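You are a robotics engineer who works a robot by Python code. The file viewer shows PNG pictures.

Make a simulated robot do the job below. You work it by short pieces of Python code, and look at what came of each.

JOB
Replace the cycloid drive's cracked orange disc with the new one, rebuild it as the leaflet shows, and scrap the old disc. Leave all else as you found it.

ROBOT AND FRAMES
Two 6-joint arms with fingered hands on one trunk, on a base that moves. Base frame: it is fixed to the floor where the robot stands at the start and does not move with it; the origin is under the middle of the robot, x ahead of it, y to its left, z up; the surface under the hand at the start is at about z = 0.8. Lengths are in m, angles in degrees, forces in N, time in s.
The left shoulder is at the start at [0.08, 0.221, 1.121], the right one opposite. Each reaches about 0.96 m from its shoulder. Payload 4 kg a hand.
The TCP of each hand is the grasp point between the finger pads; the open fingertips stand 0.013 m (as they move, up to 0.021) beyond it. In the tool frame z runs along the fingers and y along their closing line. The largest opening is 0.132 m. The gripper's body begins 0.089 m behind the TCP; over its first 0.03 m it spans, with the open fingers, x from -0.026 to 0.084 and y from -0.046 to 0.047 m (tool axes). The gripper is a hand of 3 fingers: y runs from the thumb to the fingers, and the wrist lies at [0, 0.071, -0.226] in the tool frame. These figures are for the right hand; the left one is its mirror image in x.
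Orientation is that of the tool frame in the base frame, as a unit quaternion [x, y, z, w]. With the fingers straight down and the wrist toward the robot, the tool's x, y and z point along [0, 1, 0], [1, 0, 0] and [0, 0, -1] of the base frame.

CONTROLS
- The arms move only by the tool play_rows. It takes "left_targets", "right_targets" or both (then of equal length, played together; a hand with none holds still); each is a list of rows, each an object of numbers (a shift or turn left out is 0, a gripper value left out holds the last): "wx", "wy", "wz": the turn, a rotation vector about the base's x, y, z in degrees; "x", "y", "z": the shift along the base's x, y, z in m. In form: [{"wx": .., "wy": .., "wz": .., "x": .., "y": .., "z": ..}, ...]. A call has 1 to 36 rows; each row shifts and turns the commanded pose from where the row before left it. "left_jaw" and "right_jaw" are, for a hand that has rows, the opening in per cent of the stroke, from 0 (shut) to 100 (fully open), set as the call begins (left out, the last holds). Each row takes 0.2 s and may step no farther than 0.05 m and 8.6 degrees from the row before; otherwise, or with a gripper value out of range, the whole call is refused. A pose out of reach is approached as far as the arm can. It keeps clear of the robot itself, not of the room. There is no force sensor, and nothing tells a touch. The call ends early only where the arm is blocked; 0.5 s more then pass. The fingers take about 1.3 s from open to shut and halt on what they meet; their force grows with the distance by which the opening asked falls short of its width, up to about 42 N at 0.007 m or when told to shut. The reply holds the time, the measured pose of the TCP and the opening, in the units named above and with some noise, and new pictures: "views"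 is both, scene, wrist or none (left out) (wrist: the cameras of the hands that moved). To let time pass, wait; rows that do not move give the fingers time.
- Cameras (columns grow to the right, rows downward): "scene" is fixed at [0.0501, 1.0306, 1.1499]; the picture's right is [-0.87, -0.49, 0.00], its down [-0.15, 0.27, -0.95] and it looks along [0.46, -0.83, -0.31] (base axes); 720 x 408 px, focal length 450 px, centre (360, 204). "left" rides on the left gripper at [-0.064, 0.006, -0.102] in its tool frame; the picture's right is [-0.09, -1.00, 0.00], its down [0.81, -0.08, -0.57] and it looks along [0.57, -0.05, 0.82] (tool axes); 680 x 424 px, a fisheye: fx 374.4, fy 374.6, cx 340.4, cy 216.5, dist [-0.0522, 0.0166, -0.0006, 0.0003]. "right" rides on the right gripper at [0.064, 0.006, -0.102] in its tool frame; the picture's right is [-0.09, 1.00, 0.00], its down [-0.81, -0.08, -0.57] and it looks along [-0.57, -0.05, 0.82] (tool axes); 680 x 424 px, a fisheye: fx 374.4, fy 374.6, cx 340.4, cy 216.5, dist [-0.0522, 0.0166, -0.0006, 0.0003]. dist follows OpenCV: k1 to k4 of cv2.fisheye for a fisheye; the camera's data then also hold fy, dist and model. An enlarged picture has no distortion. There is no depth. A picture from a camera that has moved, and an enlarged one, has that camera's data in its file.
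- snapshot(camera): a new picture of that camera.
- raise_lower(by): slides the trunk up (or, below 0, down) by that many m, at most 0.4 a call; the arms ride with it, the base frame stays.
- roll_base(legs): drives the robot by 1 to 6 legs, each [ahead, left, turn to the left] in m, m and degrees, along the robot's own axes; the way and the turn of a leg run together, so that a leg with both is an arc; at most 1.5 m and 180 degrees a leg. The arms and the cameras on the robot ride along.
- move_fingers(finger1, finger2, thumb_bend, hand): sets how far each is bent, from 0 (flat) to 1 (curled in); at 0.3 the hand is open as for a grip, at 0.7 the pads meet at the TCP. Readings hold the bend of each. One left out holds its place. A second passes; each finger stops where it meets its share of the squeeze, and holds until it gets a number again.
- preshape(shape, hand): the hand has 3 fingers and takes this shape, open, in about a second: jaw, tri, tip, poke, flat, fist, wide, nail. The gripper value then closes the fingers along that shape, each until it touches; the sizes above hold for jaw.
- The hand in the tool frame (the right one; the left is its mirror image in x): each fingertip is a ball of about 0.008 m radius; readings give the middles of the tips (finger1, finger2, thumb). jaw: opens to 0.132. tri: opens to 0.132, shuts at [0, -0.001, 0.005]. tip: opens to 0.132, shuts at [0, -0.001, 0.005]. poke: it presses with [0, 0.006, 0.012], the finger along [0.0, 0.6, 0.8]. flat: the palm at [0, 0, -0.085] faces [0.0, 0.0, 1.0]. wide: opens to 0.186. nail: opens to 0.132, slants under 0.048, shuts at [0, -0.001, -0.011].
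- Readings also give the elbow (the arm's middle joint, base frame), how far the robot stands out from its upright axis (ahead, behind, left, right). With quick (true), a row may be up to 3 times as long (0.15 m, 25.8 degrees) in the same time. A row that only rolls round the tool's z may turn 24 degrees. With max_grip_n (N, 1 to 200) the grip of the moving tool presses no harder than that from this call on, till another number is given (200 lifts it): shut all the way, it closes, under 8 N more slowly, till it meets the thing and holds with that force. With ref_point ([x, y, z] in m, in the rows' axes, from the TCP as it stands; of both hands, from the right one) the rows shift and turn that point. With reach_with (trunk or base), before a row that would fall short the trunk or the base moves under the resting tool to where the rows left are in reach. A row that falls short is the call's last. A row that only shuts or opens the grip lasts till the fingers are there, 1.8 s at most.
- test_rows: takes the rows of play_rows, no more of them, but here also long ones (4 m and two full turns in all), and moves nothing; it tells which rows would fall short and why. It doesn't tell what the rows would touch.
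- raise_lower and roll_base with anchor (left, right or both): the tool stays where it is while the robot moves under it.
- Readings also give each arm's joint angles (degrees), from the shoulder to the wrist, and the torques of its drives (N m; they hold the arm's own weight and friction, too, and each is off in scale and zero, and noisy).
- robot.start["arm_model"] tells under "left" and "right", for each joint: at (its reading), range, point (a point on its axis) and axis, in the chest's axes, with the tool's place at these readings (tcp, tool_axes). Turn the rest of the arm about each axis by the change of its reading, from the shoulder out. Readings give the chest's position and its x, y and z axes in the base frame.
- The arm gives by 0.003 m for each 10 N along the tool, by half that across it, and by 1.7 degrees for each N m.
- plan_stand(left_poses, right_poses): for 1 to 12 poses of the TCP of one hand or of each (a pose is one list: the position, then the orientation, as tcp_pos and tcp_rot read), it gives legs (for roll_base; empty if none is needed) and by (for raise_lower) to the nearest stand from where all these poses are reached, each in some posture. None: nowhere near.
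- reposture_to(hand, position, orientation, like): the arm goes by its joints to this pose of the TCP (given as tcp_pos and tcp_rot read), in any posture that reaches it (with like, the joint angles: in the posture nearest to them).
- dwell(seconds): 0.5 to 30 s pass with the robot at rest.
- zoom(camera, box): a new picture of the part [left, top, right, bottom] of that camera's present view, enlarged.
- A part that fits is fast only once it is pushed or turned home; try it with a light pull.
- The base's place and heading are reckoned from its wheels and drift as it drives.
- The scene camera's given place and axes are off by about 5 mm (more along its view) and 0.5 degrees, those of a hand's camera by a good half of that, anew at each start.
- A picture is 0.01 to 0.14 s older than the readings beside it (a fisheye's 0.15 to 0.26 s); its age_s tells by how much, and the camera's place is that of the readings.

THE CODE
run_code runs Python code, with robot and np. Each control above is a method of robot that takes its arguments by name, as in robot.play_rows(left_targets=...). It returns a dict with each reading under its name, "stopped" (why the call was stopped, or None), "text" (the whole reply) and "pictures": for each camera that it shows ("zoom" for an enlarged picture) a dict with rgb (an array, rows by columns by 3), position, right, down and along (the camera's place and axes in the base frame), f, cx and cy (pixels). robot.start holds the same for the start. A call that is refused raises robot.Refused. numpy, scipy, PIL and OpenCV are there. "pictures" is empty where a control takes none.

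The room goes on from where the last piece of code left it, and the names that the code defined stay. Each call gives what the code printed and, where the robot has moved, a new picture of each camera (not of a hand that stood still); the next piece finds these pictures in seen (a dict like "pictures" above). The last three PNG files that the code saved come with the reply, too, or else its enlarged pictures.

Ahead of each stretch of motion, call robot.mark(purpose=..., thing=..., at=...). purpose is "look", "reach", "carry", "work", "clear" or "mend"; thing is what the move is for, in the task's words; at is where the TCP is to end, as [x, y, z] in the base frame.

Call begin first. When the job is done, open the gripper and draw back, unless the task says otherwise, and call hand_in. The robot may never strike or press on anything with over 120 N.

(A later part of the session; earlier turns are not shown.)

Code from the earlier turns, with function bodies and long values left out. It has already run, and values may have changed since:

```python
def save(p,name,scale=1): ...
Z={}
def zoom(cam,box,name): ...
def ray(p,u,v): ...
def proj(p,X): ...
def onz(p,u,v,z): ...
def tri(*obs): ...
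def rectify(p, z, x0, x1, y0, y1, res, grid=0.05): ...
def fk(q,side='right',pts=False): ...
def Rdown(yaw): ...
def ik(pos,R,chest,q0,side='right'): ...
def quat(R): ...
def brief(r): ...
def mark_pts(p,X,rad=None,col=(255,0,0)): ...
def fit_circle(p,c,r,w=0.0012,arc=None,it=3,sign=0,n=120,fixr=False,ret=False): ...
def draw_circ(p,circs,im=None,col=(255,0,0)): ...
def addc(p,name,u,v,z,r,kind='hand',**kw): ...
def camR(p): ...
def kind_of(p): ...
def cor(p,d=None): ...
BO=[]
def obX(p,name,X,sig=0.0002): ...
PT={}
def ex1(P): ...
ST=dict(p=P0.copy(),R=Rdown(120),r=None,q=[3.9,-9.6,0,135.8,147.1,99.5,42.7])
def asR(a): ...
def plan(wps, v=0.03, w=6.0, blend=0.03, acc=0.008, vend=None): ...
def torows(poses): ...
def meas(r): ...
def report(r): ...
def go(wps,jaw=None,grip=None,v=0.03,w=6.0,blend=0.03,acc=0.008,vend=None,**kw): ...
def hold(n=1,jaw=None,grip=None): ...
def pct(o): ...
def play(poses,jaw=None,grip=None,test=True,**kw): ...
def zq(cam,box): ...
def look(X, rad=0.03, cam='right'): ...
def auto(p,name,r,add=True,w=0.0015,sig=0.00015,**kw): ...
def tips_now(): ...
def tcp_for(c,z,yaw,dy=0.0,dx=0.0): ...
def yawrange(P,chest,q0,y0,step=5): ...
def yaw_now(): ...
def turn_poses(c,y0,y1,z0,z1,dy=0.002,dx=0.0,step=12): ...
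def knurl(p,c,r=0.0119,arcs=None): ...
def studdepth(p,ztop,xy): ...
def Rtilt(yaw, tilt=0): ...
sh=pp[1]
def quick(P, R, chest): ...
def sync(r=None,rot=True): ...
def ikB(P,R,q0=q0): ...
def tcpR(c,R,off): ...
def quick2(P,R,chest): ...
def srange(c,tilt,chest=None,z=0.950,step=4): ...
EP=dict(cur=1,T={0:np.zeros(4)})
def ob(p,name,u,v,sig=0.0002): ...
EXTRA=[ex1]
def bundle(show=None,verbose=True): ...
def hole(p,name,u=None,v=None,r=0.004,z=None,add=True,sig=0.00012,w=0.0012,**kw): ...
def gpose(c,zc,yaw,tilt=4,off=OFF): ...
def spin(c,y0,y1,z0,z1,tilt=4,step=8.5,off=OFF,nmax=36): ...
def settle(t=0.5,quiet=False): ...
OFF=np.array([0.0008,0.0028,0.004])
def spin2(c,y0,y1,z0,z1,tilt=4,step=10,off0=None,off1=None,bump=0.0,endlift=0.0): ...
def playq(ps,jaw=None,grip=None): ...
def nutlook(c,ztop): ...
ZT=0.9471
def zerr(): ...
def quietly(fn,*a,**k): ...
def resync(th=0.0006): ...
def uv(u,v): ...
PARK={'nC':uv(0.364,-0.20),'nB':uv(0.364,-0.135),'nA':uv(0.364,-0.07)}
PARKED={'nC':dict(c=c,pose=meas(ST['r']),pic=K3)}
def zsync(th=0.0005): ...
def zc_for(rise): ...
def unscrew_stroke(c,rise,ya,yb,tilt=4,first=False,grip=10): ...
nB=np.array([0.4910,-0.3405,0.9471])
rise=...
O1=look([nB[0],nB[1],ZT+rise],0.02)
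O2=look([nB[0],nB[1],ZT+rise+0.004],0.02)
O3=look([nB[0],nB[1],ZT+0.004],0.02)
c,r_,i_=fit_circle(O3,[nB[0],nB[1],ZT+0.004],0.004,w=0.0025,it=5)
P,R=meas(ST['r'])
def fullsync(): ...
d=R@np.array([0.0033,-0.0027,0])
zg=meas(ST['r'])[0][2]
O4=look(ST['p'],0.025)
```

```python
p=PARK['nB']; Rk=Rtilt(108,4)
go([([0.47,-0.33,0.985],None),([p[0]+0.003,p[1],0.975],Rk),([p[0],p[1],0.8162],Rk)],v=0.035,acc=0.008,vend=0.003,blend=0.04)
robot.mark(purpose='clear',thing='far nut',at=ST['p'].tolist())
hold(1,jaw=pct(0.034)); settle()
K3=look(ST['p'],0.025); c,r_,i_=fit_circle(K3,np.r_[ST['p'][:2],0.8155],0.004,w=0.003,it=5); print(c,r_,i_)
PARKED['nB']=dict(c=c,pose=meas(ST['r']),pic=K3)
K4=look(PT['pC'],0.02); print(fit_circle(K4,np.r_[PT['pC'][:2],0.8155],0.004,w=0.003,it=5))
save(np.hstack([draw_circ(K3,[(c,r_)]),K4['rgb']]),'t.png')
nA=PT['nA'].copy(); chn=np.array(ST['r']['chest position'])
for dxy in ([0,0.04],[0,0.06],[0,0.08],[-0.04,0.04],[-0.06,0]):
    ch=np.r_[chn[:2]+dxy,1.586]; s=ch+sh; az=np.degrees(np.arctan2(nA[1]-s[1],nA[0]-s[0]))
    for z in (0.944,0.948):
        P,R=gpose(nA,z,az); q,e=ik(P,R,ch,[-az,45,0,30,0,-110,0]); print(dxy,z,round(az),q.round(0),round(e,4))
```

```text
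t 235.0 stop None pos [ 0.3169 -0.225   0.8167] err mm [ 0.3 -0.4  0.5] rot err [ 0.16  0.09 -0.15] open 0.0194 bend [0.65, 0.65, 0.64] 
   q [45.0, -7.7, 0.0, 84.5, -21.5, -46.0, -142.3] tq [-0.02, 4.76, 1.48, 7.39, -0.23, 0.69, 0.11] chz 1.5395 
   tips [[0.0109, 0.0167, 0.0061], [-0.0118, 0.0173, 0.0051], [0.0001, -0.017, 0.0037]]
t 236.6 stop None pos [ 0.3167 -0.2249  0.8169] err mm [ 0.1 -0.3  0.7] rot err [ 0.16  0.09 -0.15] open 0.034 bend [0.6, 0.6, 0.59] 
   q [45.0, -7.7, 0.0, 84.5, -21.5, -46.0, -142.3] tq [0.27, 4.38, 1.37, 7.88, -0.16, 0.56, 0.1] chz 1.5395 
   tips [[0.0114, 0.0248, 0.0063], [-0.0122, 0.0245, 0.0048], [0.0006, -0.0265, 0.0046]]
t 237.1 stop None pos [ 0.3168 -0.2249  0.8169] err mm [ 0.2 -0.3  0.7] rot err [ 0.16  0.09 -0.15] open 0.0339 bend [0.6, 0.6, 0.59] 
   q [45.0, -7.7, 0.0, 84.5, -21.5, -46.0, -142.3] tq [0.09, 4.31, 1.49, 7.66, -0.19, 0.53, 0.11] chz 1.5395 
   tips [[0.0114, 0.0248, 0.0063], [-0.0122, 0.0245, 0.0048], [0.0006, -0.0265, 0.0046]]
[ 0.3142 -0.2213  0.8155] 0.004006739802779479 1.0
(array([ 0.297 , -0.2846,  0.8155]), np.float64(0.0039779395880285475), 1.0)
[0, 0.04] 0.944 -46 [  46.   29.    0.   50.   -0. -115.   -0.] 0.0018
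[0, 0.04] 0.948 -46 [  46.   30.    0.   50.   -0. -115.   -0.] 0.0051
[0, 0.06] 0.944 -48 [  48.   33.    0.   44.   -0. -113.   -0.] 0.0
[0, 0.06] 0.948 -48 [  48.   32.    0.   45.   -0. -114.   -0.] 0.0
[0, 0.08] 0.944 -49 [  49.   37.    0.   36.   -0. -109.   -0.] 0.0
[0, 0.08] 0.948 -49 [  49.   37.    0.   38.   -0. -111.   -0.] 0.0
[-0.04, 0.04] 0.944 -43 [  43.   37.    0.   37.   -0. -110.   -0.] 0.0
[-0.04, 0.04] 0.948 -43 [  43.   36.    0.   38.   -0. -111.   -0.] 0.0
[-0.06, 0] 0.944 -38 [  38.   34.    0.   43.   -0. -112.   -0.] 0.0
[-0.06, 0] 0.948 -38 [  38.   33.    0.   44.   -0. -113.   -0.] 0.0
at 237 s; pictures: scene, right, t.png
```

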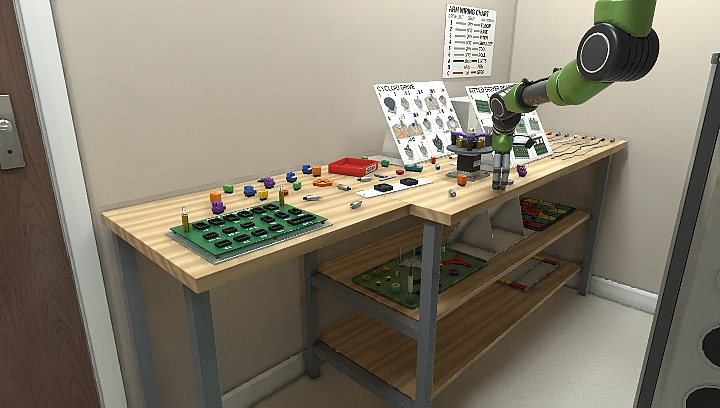

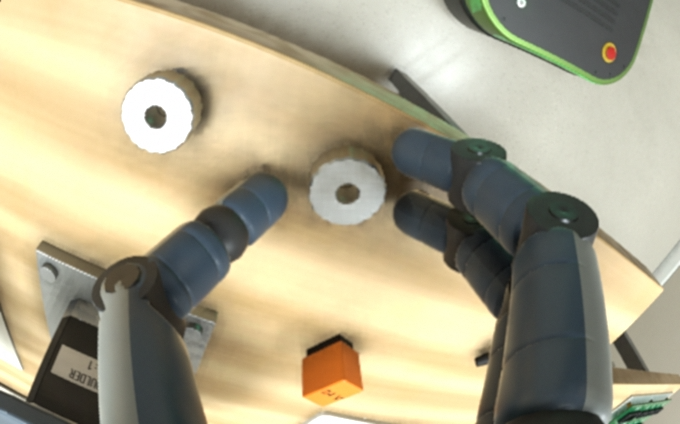

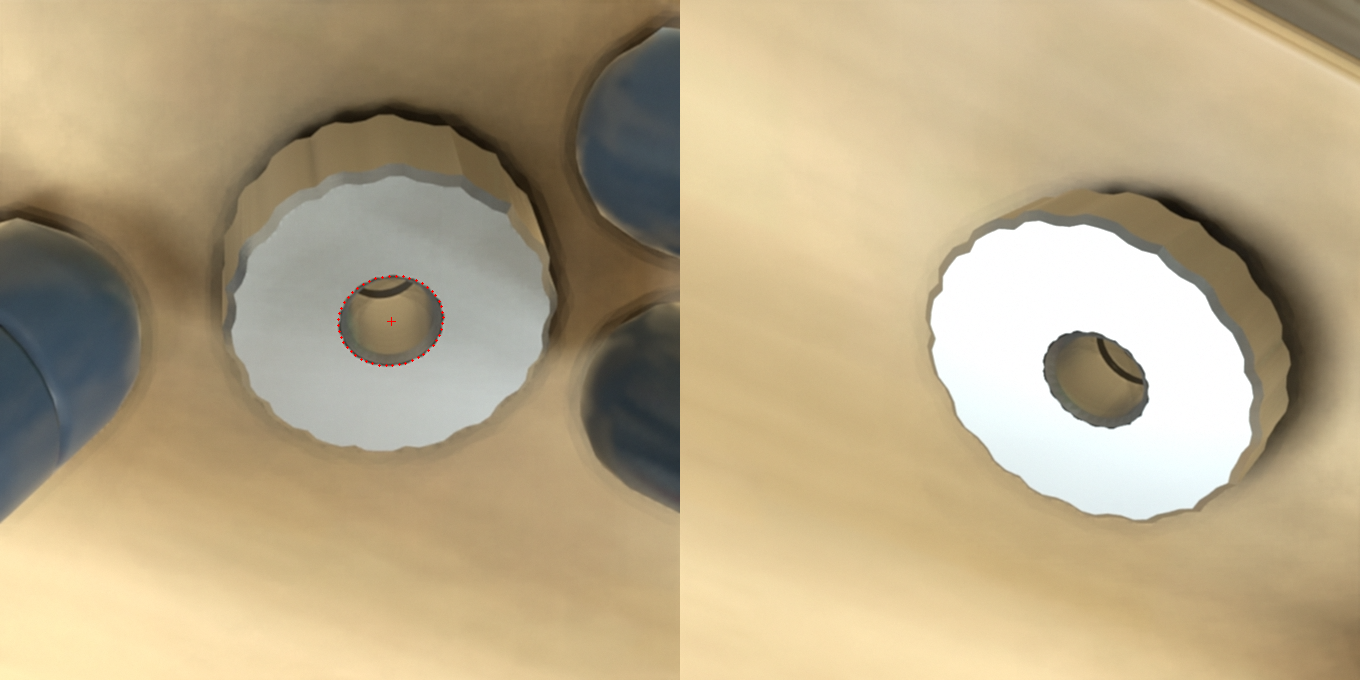

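```python
obX(K4,'pC',fit_circle(K4,np.r_[PT['pC'][:2],0.8155],0.004,w=0.003,it=5)[0],0.00012)
bundle(show=['nA','nB','nC','sh','pC','stC','hole'])
robot.mark(purpose='reach',thing='near nut',at=[nA[0],nA[1],0.948])
r=robot.raise_lower(by=0.046); brief(r)
r=robot.roll_base(legs=[[0,0.07,0]]); brief(r); print(r['robot x, y, heading']); sync(r)
EP['T'][1]=np.zeros(4); EP['cur']=2
nA=PT['nA'].copy()
go([([0.32,-0.17,0.985],Rtilt(85,4)),gpose(nA,0.972,15)],v=0.035,w=7,acc=0.008,blend=0.06); settle()
M1=look(nA,0.03); M2=look(PT['sh']-[0,0,0.01],0.08)
save(np.hstack([draw_circ(M1,[(nA,0.004)]),draw_circ(M2,[(PT['sh'],0.007),(PT['stC'],0.002),(PT['nB']-[0,0,0.0026],0.002)])]),'t.png')
print(srange(nA,4,z=0.948))
```

```text
hand mm [ 0.23 -0.23  1.88] deg [-0.081  0.046 -0.225] sd [0.28 0.42 0.57] [0.09 0.08 0.08] ep {0: array([-1.5,  0.9, -0. , -4.5])}
hole [ 0.5245 -0.1944  0.806 ] sd [0.54 0.53 0.98] res [0.39 0.51 0.42 0.64 0.54]
nA [ 0.4189 -0.268   0.9472] sd [0.28 0.32 0.65] res [0.11 0.13 0.37 0.07 0.36 0.09 0.08 0.12]
nB [ 0.491  -0.3404  0.947 ] sd [0.25 0.27 0.68] res [0.09 0.24 0.38 0.13 0.14 0.13 0.05]
nC [ 0.3924 -0.3666  0.9471] sd [0.26 0.26 0.66] res [0.15 0.42 0.1  0.27 0.05 0.05]
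pC [ 0.2976 -0.2846  0.8155] sd [0.58 0.35 1.14] res [0.04 0.04]
sh [ 0.4339 -0.325   0.9508] sd [0.24 0.25 0.66] res [0.23 0.22 0.44 0.21 0.15 0.13]
stC [ 0.3869 -0.3728  0.9368] sd [0.36 0.37 0.38] res [0.]
view noise rms mm 0.17
t 238.3 stopped None pos [0.3173, -0.2254, 0.8629] yaw 107.8 z [-0.023  0.069 -0.997] open 0.0339 bend [0.6, 0.6, 0.59] 
   q [45.0, -7.6, 0.0, 84.3, -21.5, -46.0, -142.2] tq [0.13, 3.74, 1.28, 7.88, -0.14, 0.48, 0.0] chest [0.003, 0.2699, 1.5858] 
   tips [[0.0114, 0.0248, 0.0063], [-0.0122, 0.0245, 0.0048], [0.0006, -0.0265, 0.0046]]
t 240.2 stopped None pos [0.3159, -0.1551, 0.8628] yaw 107.7 z [-0.023  0.069 -0.997] open 0.0339 bend [0.6, 0.6, 0.59] 
   q [45.1, -7.6, 0.0, 84.3, -21.4, -46.0, -142.3] tq [0.12, 4.48, 1.65, 7.34, -0.09, 0.6, 0.01] chest [0.0038, 0.3399, 1.5855] 
   tips [[0.0114, 0.0248, 0.0063], [-0.0122, 0.0245, 0.0048], [0.0006, -0.0265, 0.0046]]
[-0.0002, 0.3379, -0.5]
t 244.9 stop None pos [ 0.4171 -0.2671  0.9758] err mm [-0.1  1.3 -0.1] rot err [-0.23  0.21 -0.05] open 0.0339 bend [0.6, 0.6, 0.59] 
   q [43.2, 25.9, 0.0, 60.7, -31.4, -104.9, -61.7] tq [-0.34, 14.28, 1.33, 7.83, -0.37, -0.11, 0.03] chz 1.5859 
   tips [[0.0114, 0.0248, 0.0063], [-0.0122, 0.0245, 0.0048], [0.0006, -0.0265, 0.0046]]
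t 245.4 stop None pos [ 0.417  -0.2669  0.9756] err mm [-0.2  1.5 -0.3] rot err [-0.23  0.21 -0.05] open 0.0339 bend [0.6, 0.6, 0.59] 
   q [43.2, 25.9, 0.0, 60.7, -31.4, -104.9, -61.7] tq [0.24, 14.93, 1.34, 7.25, -0.35, -0.05, 0.06] chz 1.5859 
   tips [[0.0114, 0.0248, 0.0063], [-0.0122, 0.0245, 0.0048], [0.0006, -0.0265, 0.0046]]
az -49 mid [  49.   35.    0.   40.   -0. -111.   -0.] 0.0
[(-217, array([ 50.,  13.,   0.,  75.,  10., -53., 163.])), (119, array([  47.,   13.,    0.,   75.,  -10.,  -53., -163.]))]
at 245 s; pictures: scene, right, left, t.png
```

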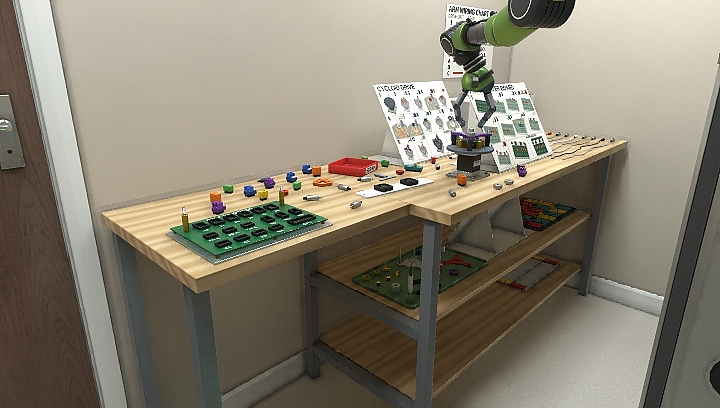

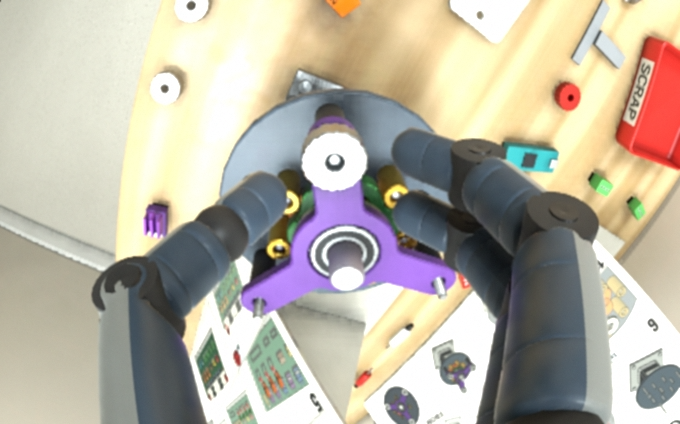

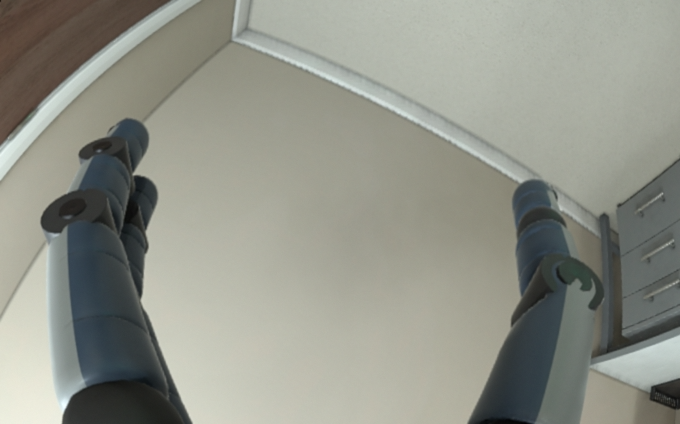

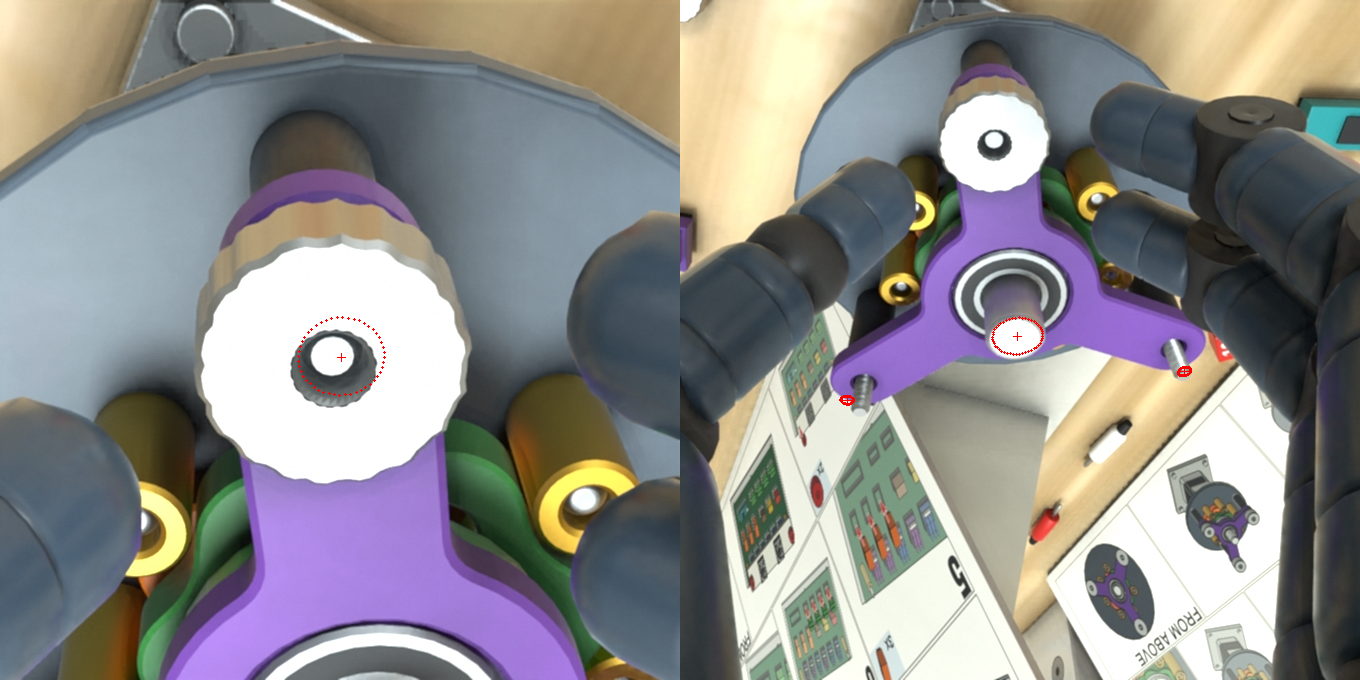

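```python
PT['stC']=PT['nC']-[0,0,0.0026]; PT['stB']=PT['nB']-[0,0,0.0026]
def ex2(P):
    o=[]
    for k in 'ABC':
        if 'st'+k in P: o+=list((P['st'+k]-P['n'+k]+[0,0,0.0026])/0.00015)
    return o
EXTRA.append(ex2)
hole(M1,'nA',334,368); hole(M2,'sh',335,338,r=0.007)
for k in 'BC':
    p=look(PT['st'+k],0.012); hole(p,'st'+k,r=0.002,w=0.0018,sign=-1,sig=0.0002); save(p,'s%s.png'%k)
bundle(show=['nA','nB','nC','sh','pC','stC','stB'])
nA=PT['nA'].copy()
z0=(ST['p']+ST['R']@OFF)[2]
ps=spin2(nA,15,-214,0,0,step=14)
n=len(ps); zs=[z0+(0.9445-z0)*min(1,(i+1)/(0.45*n)) for i in range(n)]
ps=[(P+[0,0,z],R) for (P,R),z in zip(ps,zs)]
playq(ps); settle()
M4=look(nA,0.02); c=hole(M4,'nA',w=0.002); print(studdepth(M4,nA[2],c[0])); save(draw_circ(M4,[c]),'t.png')
```

```text
nA [ 0.4184 -0.2693  0.9472] d [-0.5  -1.35  0.  ] r 4.04 inl 1.0
sh [ 0.4334 -0.3263  0.9508] d [-0.56 -1.36  0.  ] r 7.4 inl 0.53
stB [ 0.4891 -0.3393  0.9444] d [-1.88  1.06  0.  ] r 1.87 inl 0.78
stC [ 0.3919 -0.3671  0.9445] d [-0.53 -0.51  0.  ] r 2.79 inl 0.91
hand mm [ 0.01 -0.26  1.86] deg [-0.108  0.12  -0.187] sd [0.27 0.42 0.57] [0.08 0.08 0.08] ep {0: array([-1.8, -1.1, -0.4, -2.5]), 1: array([-0.4, -2. , -0.5,  2. ])}
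nA [ 0.4186 -0.2699  0.9467] sd [0.43 0.47 0.7 ] res [0.13 0.38 0.07 0.37 0.09 0.09 0.13 0.06]
nB [ 0.4907 -0.3422  0.9463] sd [0.52 0.55 0.73] res [0.08 0.1  0.27 0.06 0.25 0.11 0.05]
nC [ 0.3921 -0.3687  0.9467] sd [0.51 0.54 0.7 ] res [0.12 0.36 0.15 0.31 0.09 0.05]
pC [ 0.2972 -0.2869  0.815 ] sd [0.77 0.75 1.2 ] res [0.05 0.05]
sh [ 0.4336 -0.327   0.9504] sd [0.47 0.51 0.7 ] res [0.15 0.21 0.51 0.16 0.19 0.32 0.28]
stB [ 0.4907 -0.342   0.9435] sd [0.54 0.56 0.75] res [0.69]
stC [ 0.392  -0.3688  0.9441] sd [0.51 0.57 0.71] res [0.15 0.26]
view noise rms mm 0.18
t 249.6 stop None pos [ 0.4233 -0.2715  0.9485] err mm [ 1.7 -0.5  0.2] rot err [ 0.25 -0.18 -0.01] open 0.0339 bend [0.6, 0.6, 0.59] 
   q [50.2, 13.5, 0.0, 74.5, 12.4, -53.8, 159.2] tq [0.03, 12.1, 1.64, 8.6, 0.11, 0.6, 0.02] chz 1.5859 
   tips [[0.0114, 0.0248, 0.0063], [-0.0122, 0.0245, 0.0048], [0.0006, -0.0265, 0.0046]]
t 250.1 stop None pos [ 0.4228 -0.2717  0.9484] err mm [ 1.2 -0.7  0.1] rot err [ 0.25 -0.18  0.09] open 0.0339 bend [0.6, 0.6, 0.59] 
   q [50.2, 13.5, 0.0, 74.6, 12.4, -54.0, 159.1] tq [-0.18, 11.57, 1.46, 8.04, 0.19, 0.56, 0.04] chz 1.5859 
   tips [[0.0114, 0.0248, 0.0063], [-0.0122, 0.0245, 0.0048], [0.0006, -0.0265, 0.0046]]
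nA [ 0.4184 -0.2687  0.9467] d [-0.2   1.27  0.  ] r 4.05 inl 0.97
(array([ 0.4184, -0.2687,  0.9467]), np.float64(0.004053713152768635), np.float64(0.002724743296747101), np.float64(0.0020055500974227335), 1.0)
at 250 s; pictures: scene, right, sB.png, sC.png, t.png
```

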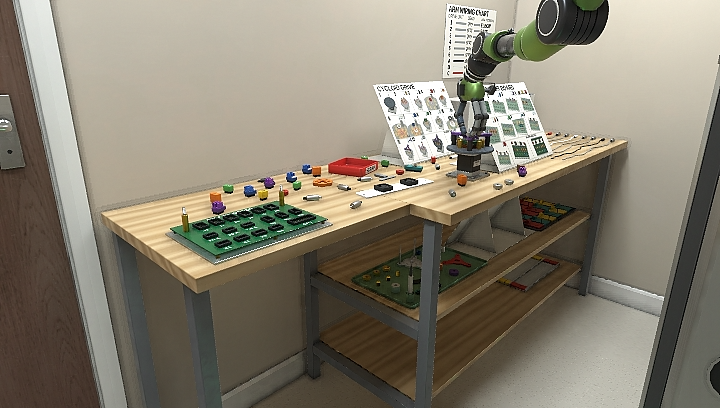

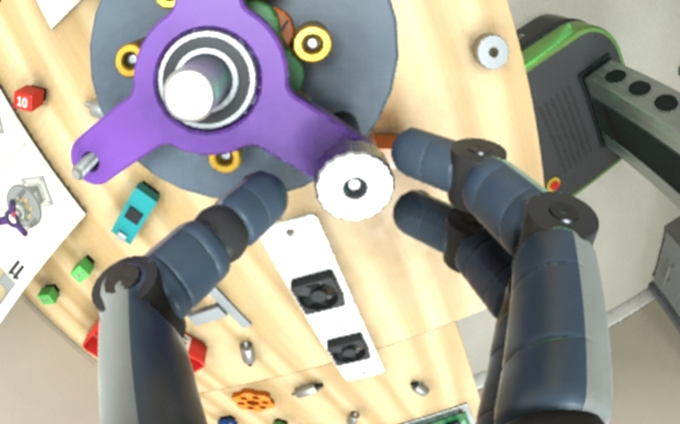

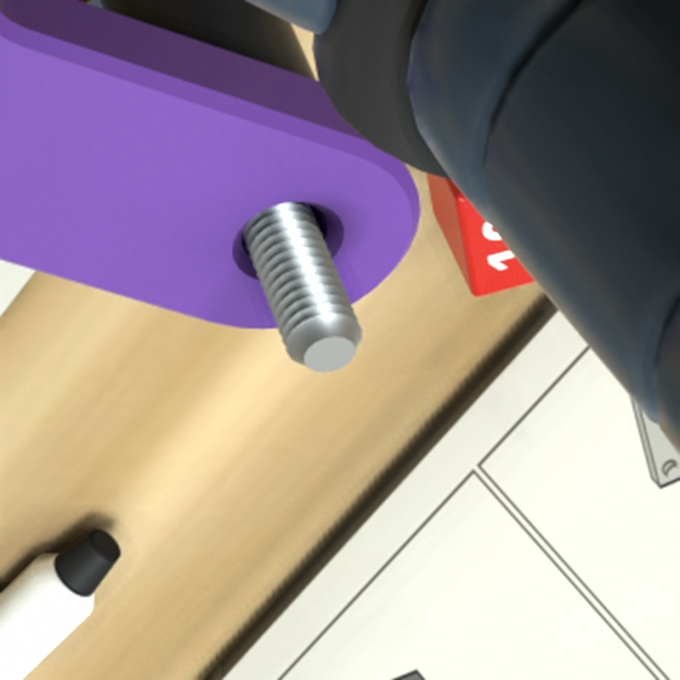

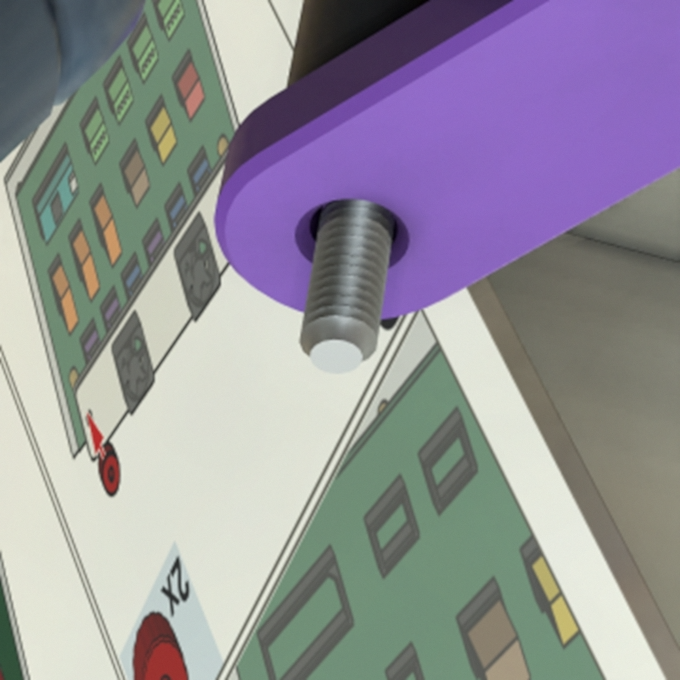

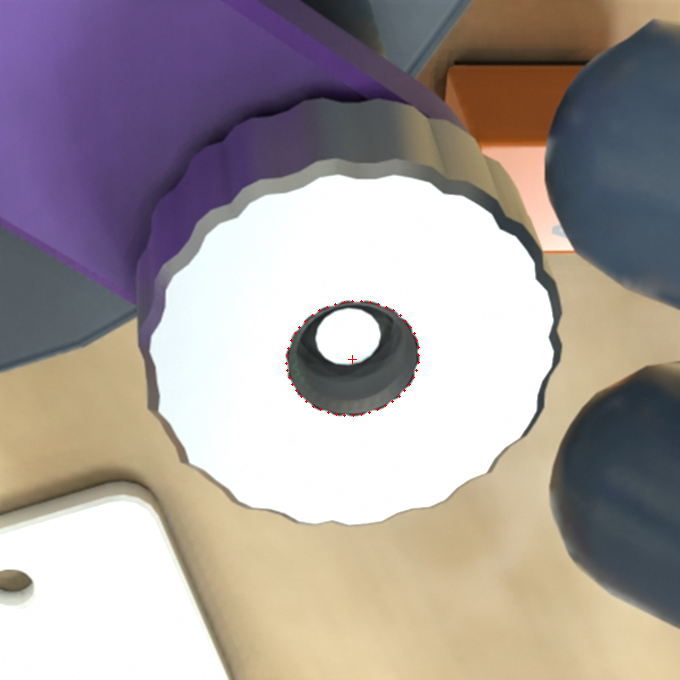

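```python
BO[:]=[o for o in BO if not (o['name'] in('stB','stC') and o['ep']==2)]
ob(p,'stC',336,356,0.0002)
def err(): return meas(ST['r'])[0]-ST['p']
def unscrew_stroke(c,rise,ya,yb,tilt=4,first=False,grip=10):
    if not first:
        hold(1,jaw=pct(0.034)); ST['p']=ST['p']+0.6*err()
        playq(spin2(c,yb,ya,zc_for(rise),zc_for(rise),tilt=tilt,step=17)); e2=err(); zsync()
    else: e2=err()
    hold(1,jaw=0,grip=grip)
    d=min(abs(yb-ya)/360*0.001,0.004-rise); z0=zc_for(rise)
    playq(spin2(c,ya,yb,z0,z0+d,tilt=tilt))
    print('>>> rise now %.1f'%((rise+d)*1e3),'e2',(e2*1e3).round(1),'err',(err()*1e3).round(1),ST['r']['right_bend'])
    return rise+d
nA=np.array([0.4184,-0.2690,0.9469])
robot.mark(purpose='work',thing='near nut: unscrew',at=[nA[0],nA[1],0.951])
rise=0.00014; ims=[]
rise=quietly(unscrew_stroke,nA,rise,-214,114,first=True,grip=12)
for i in range(3): rise=quietly(unscrew_stroke,nA,rise,-214,114)
settle(quiet=True); ims.append(look([nA[0],nA[1],ZT+rise],0.02)['rgb'])
rise=quietly(unscrew_stroke,nA,rise,-110,114,grip=8); settle(quiet=True)
O3=look([nA[0],nA[1],ZT+rise],0.02); ims.append(O3['rgb'])
c,r_,i_=fit_circle(O3,[nA[0],nA[1],ZT+0.004],0.004,w=0.0025,it=5); P,R=meas(ST['r']); print(c,r_,'in tool',R.T@(c-P))
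save(np.hstack(ims),'t.png'); save(look(nA,0.03,'scene'),'t2.png')
```

```text
>>> rise now 1.1 e2 [ 1.2 -0.7  0.1] err [ 0.2 -1.7  0.8] [0.63, 0.65, 0.66]
t 259.4 stop None pos [ 0.4206 -0.2732  0.9497] err mm [ 0.2 -1.7  0.8] rot err [ 0.11 -0.02  0.26] open 0.0179 bend [0.63, 0.65, 0.66] 
   q [46.7, 13.4, 0.0, 74.7, -13.4, -54.2, -156.7] tq [-0.52, 9.45, 1.51, 7.46, 0.45, 0.22, 0.14] chz 1.5859 
   tips [[0.0119, 0.0187, 0.0049], [-0.0131, 0.0172, 0.0053], [-0.0005, -0.0146, 0.0046]]
>>> rise now 2.0 e2 [-0.3 -0.6  0.4] err [-0.7 -0.9 -0.7] [0.64, 0.65, 0.65]
t 275.2 stop None pos [ 0.4197 -0.2724  0.9482] err mm [-0.7 -0.9 -0.7] rot err [ 0.15 -0.23 -0.11] open 0.0196 bend [0.64, 0.65, 0.65] 
   q [46.7, 13.3, 0.0, 74.5, -13.5, -54.0, -156.2] tq [-1.04, 11.16, 1.6, 7.51, 0.26, 0.75, 0.31] chz 1.5867 
   tips [[0.0123, 0.0178, 0.0044], [-0.0124, 0.0161, 0.0052], [-0.0006, -0.0161, 0.0025]]
>>> rise now 2.9 e2 [-0.2 -2.2 -1.5] err [-0.3 -1.2 -1.6] [0.63, 0.65, 0.65]
t 291.0 stop None pos [ 0.4201 -0.2727  0.9482] err mm [-0.3 -1.2 -1.6] rot err [-0.6  -0.04 -0.09] open 0.0192 bend [0.63, 0.65, 0.65] 
   q [46.6, 13.1, 0.0, 75.0, -13.9, -54.0, -156.2] tq [0.98, 9.64, 1.39, 7.33, -0.23, 0.23, -0.13] chz 1.5862 
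   tips [[0.0123, 0.0185, 0.0055], [-0.0119, 0.0154, 0.0049], [0.0003, -0.0163, 0.003]]
>>> rise now 3.8 e2 [-0.6  1.6 -1.1] err [-0.4 -0.1  0. ] [0.64, 0.66, 0.65]
t 306.3 stop None pos [ 0.42   -0.2716  0.9507] err mm [-0.4 -0.1  0. ] rot err [-0.13 -0.05 -0.32] open 0.017 bend [0.64, 0.66, 0.65] 
   q [46.5, 13.1, 0.0, 75.2, -14.0, -54.6, -155.8] tq [1.17, 10.43, 1.46, 8.41, -0.38, 0.32, -0.11] chz 1.5862 
   tips [[0.012, 0.0174, 0.0044], [-0.012, 0.0152, 0.0052], [0.0, -0.0157, 0.0038]]
>>> rise now 4.0 e2 [-0.7  0.8  1.3] err [-1.4  0.4 -1.2] [0.64, 0.65, 0.64]
t 318.1 stop None pos [ 0.419  -0.2711  0.9497] err mm [-1.4  0.4 -1.2] rot err [ 0.12 -0.11 -0.44] open 0.0198 bend [0.64, 0.65, 0.64] 
   q [46.6, 13.3, 0.0, 75.0, -13.6, -54.7, -156.0] tq [-0.57, 10.83, 1.64, 7.75, 0.42, 0.72, 0.24] chz 1.5858 
   tips [[0.0115, 0.017, 0.0049], [-0.0114, 0.0157, 0.005], [-0.0005, -0.0173, 0.0027]]
[ 0.4179 -0.2683  0.9511] 0.004030742624531832 in tool [-0.0002  0.0032 -0.0013]
at 319 s; pictures: scene, right, t.png, t2.png
```

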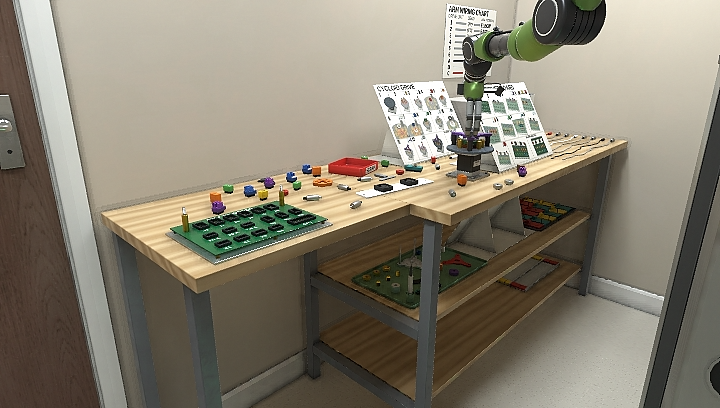

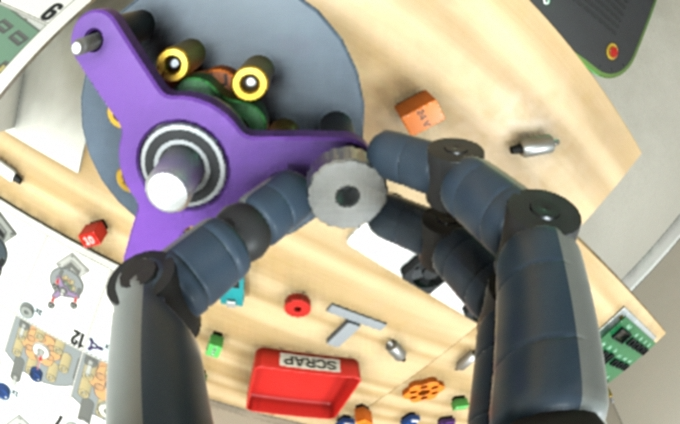

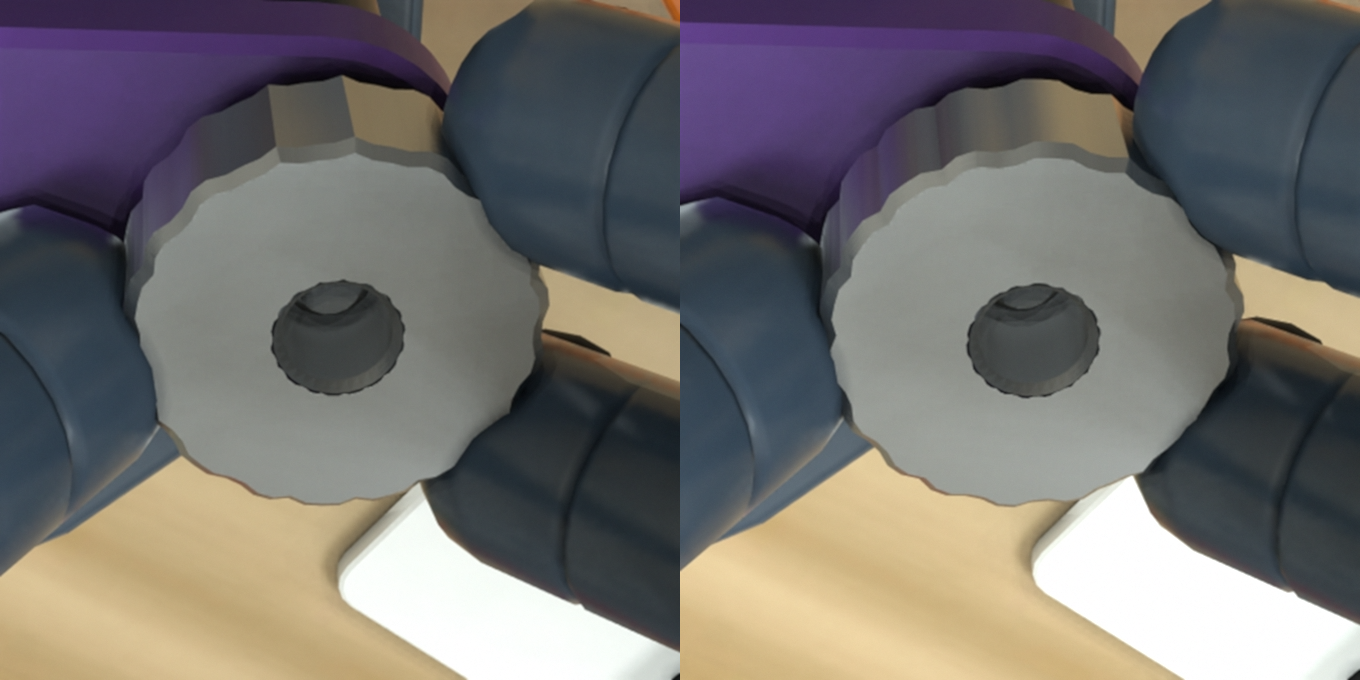

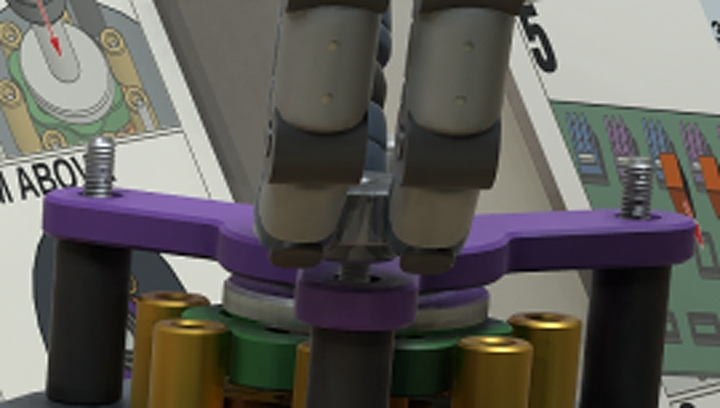

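```python
robot.mark(purpose='carry',thing='near nut',at=[*PARK['nA'],0.816])
go([(ST['p']+[0,0,0.018],None)],v=0.005,acc=0.002); settle(quiet=True)
O4=look(ST['p'],0.025); save(O4,'t.png'); save(look(nA,0.03,'scene'),'t2.png')
```

```text
t 320.3 stop None pos [ 0.4198 -0.2705  0.9674] err mm [-0.6  1.  -1.5] rot err [ 0.14 -0.21 -0.56] open 0.0198 bend [0.64, 0.65, 0.64] 
   q [46.7, 12.8, 0.0, 78.7, -13.1, -57.7, -156.7] tq [-0.16, 12.01, 1.02, 8.37, -0.07, 0.56, 0.01] chz 1.5857 
   tips [[0.0115, 0.017, 0.0049], [-0.0114, 0.0157, 0.005], [-0.0005, -0.0173, 0.0027]]
at 321 s; pictures: scene, right, t.png, t2.png
```

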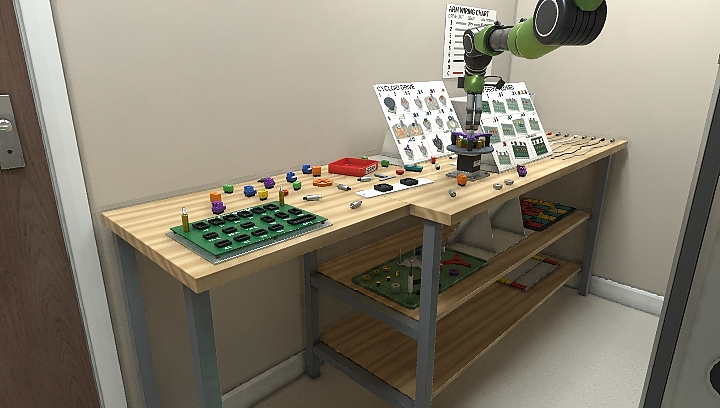

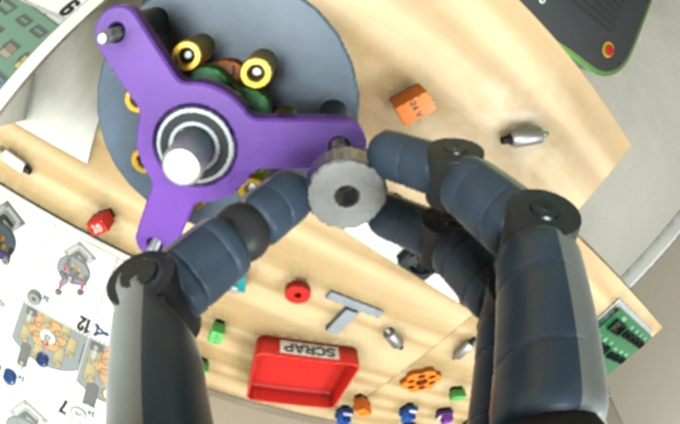

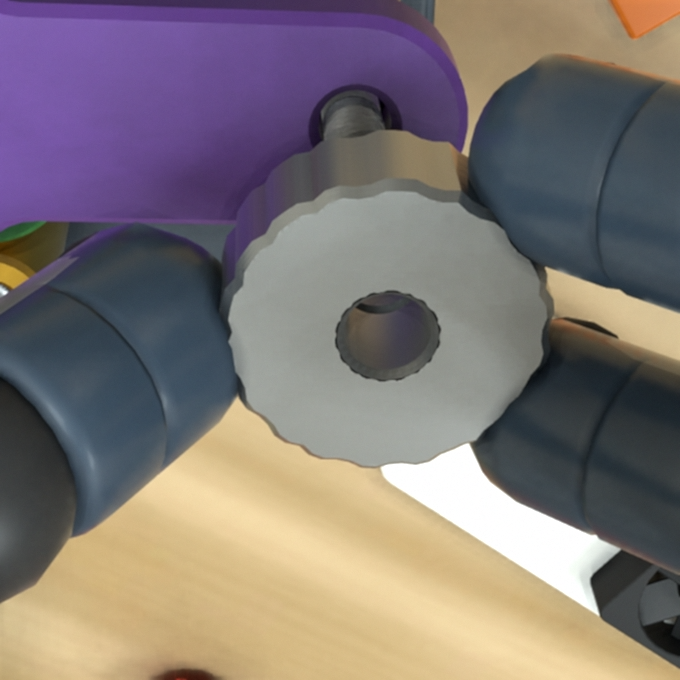

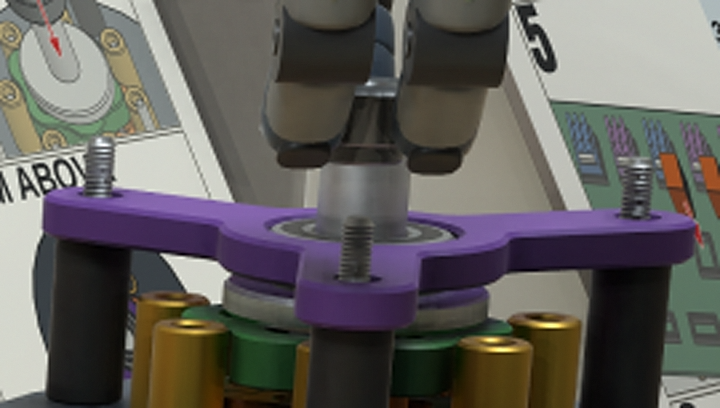

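```python
zsync()
p=PARK['nA']; Rk=Rtilt(108,4)
go([([0.405,-0.25,0.98],None),([p[0]+0.003,p[1]-0.003,0.95],Rk),([p[0],p[1],0.8155],Rk)],v=0.035,acc=0.008,vend=0.003,blend=0.04)
robot.mark(purpose='clear',thing='near nut',at=ST['p'].tolist())
hold(1,jaw=pct(0.034)); settle()
K3=look(ST['p'],0.025); c,r_,i_=fit_circle(K3,np.r_[ST['p'][:2],0.815],0.004,w=0.003,it=5); print(c,r_,i_)
PARKED['nA']=dict(c=c,pose=meas(ST['r']),pic=K3)
CEN=np.array([0.4333,-0.3262])
aA=np.degrees(np.arctan2(*(PT['nA']-PT['sh'])[1::-1])); print(aA)
robot.mark(purpose='reach',thing='purple cover',at=[0.428,-0.307,0.938])
P=ST['p'].copy(); zsync()
tg=np.r_[CEN+0.02*Rdown(aA)[:2,1],0.985]
ps=plan([(P+[0,0,0.04],None),([0.345,-0.18,0.985],Rdown(aA)),(tg,Rdown(aA))],v=0.035,acc=0.008,blend=0.05)
play(ps[:4]); play(ps[4:],jaw=pct(0.102)); settle()
Q1=look(np.r_[CEN,0.933],0.075); save(Q1,'q1.png'); save(look(np.r_[CEN,0.95],0.05,'scene'),'q2.png'); save(K3,'t.png')
```

```text
t 324.4 stop None pos [ 0.3316 -0.162   0.816 ] err mm [-1.9 -0.2  0.5] rot err [ 0.05  0.08 -0.15] open 0.0193 bend [0.64, 0.65, 0.64] 
   q [43.8, -2.4, 0.0, 70.5, -26.2, -38.4, -135.4] tq [0.06, 6.17, 1.48, 6.83, -0.27, 0.58, 0.17] chz 1.5857 
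   tips [[0.0115, 0.017, 0.0049], [-0.0114, 0.0157, 0.005], [-0.0001, -0.0185, 0.0032]]
t 325.5 stop None pos [ 0.3316 -0.1621  0.8163] err mm [-1.9 -0.3  0.8] rot err [ 0.05  0.08 -0.15] open 0.0339 bend [0.6, 0.6, 0.59] 
   q [43.8, -2.4, 0.0, 70.6, -26.2, -38.4, -135.4] tq [0.09, 5.67, 1.49, 6.86, -0.13, 0.49, 0.07] chz 1.5852 
   tips [[0.0121, 0.0251, 0.0062], [-0.0124, 0.0237, 0.0055], [0.0002, -0.026, 0.0036]]
t 326.0 stop None pos [ 0.3316 -0.1621  0.8163] err mm [-1.9 -0.3  0.8] rot err [ 0.05  0.08 -0.15] open 0.0339 bend [0.6, 0.6, 0.59] 
   q [43.8, -2.4, 0.0, 70.5, -26.2, -38.4, -135.4] tq [-0.36, 5.8, 1.56, 7.19, -0.18, 0.53, 0.04] chz 1.5852 
   tips [[0.0121, 0.0251, 0.0062], [-0.0116, 0.0245, 0.005], [0.0002, -0.026, 0.0036]]
[ 0.3354 -0.1622  0.815 ] 0.004199424815427451 0.5666666666666667
104.79033881741147
t 328.1 stop None pos [ 0.3319 -0.168   0.8797] err mm [-3.8 -2.7 -0.8] rot err [ 0.25 -0.   -0.23] open 0.0341 bend [0.6, 0.6, 0.59] 
   q [44.1, -5.9, 0.0, 85.4, -22.0, -48.5, -141.4] tq [-0.61, 5.18, 1.2, 7.49, -0.3, 0.57, 0.12] chz 1.5852 
   tips [[0.0121, 0.0251, 0.0062], [-0.0116, 0.0245, 0.005], [0.0002, -0.026, 0.0036]]
t 330.9 stop None pos [ 0.426  -0.3069  0.9854] err mm [-2.2 -0.   0.4] rot err [-0.07 -0.36 -0.09] open 0.1013 bend [0.39, 0.39, 0.39] 
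   q [47.2, 15.9, 0.0, 76.5, -20.5, -57.3, -146.3] tq [-0.32, 12.42, 1.12, 8.56, -0.26, 0.65, 0.11] chz 1.5853 
   tips [[0.0119, 0.0588, 0.0046], [-0.012, 0.0592, 0.0048], [0.0006, -0.0602, 0.0048]]
t 331.4 stop None pos [ 0.4259 -0.3069  0.9853] err mm [-2.3 -0.   0.3] rot err [-0.07 -0.36 -0.09] open 0.1013 bend [0.39, 0.39, 0.39] 
   q [47.2, 15.8, 0.0, 76.5, -20.5, -57.3, -146.3] tq [0.05, 12.11, 1.71, 8.27, -0.24, 0.59, 0.02] chz 1.5853 
   tips [[0.0119, 0.0588, 0.0046], [-0.012, 0.0592, 0.0048], [0.0006, -0.0602, 0.0048]]
at 331 s; pictures: scene, right, q1.png, q2.png, t.png
```

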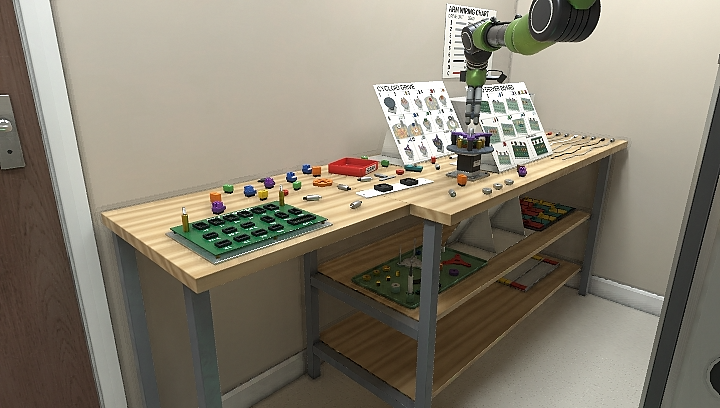

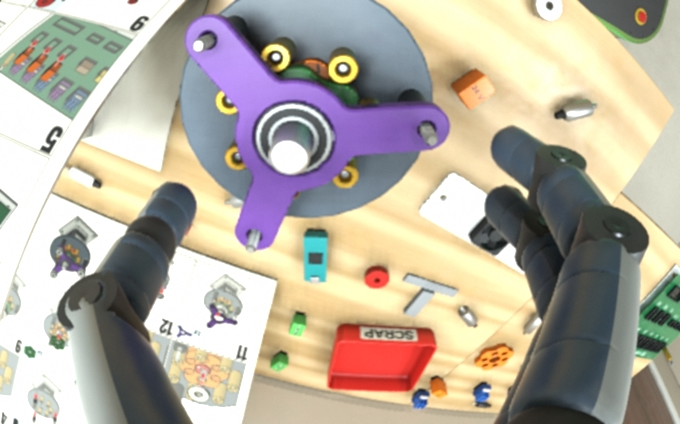

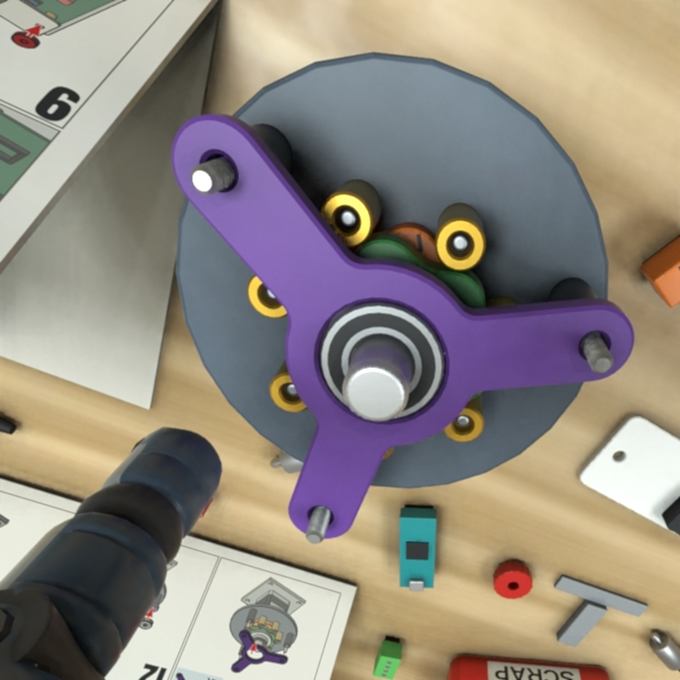

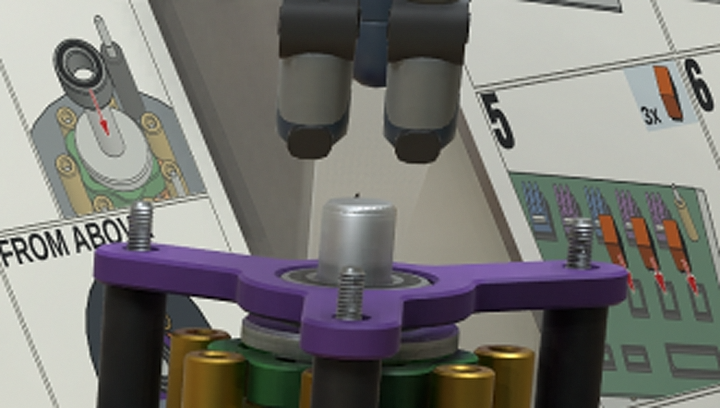

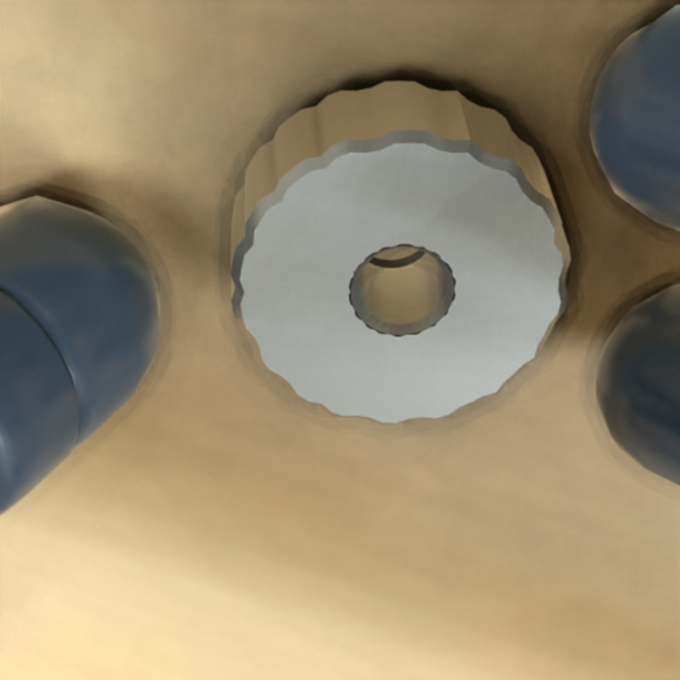

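```python
c,r_,i_=fit_circle(K3,onz(K3,402,290,0.815),0.004,w=0.001,it=4); PARKED['nA']['c']=c; print(c,r_,i_)
PT['stA']=PT['nA']-[0,0,0.0026]
ims=[]
for k in 'ABC':
    p=look(PT['st'+k],0.012); ims.append(draw_circ(p,[(PT['st'+k],0.002)])); Z['st'+k]=p
save(np.hstack(ims),'t.png',0.7)
im=rectify(Q1,0.9333,CEN[0]-0.075,CEN[0]+0.075,CEN[1]-0.075,CEN[1]+0.075,0.00015,grid=0.01); save(im,'r1.png')
hole(Q1,'sh',377,393,r=0.007)
print(fit_circle(Q1,np.r_[CEN,0.9333],0.0235,w=0.003,arc=[(15,75),(135,195),(255,315)]))
print(fit_circle(Q1,np.r_[PT['nA'][:2],0.9333],0.0095,w=0.002,arc=[(15,195)]))
```

```text
[ 0.3283 -0.1584  0.815 ] 0.004009179954339014 1.0
sh [ 0.4347 -0.3254  0.9504] d [1.1  1.63 0.  ] r 7.56 inl 0.87
(array([ 0.4335, -0.3253,  0.9333]), np.float64(0.026936329656908536), 0.8166666666666667)
(array([ 0.4175, -0.2668,  0.9333]), np.float64(0.009076714196938404), 0.6666666666666666)
at 331 s; pictures: t.png, r1.png
```

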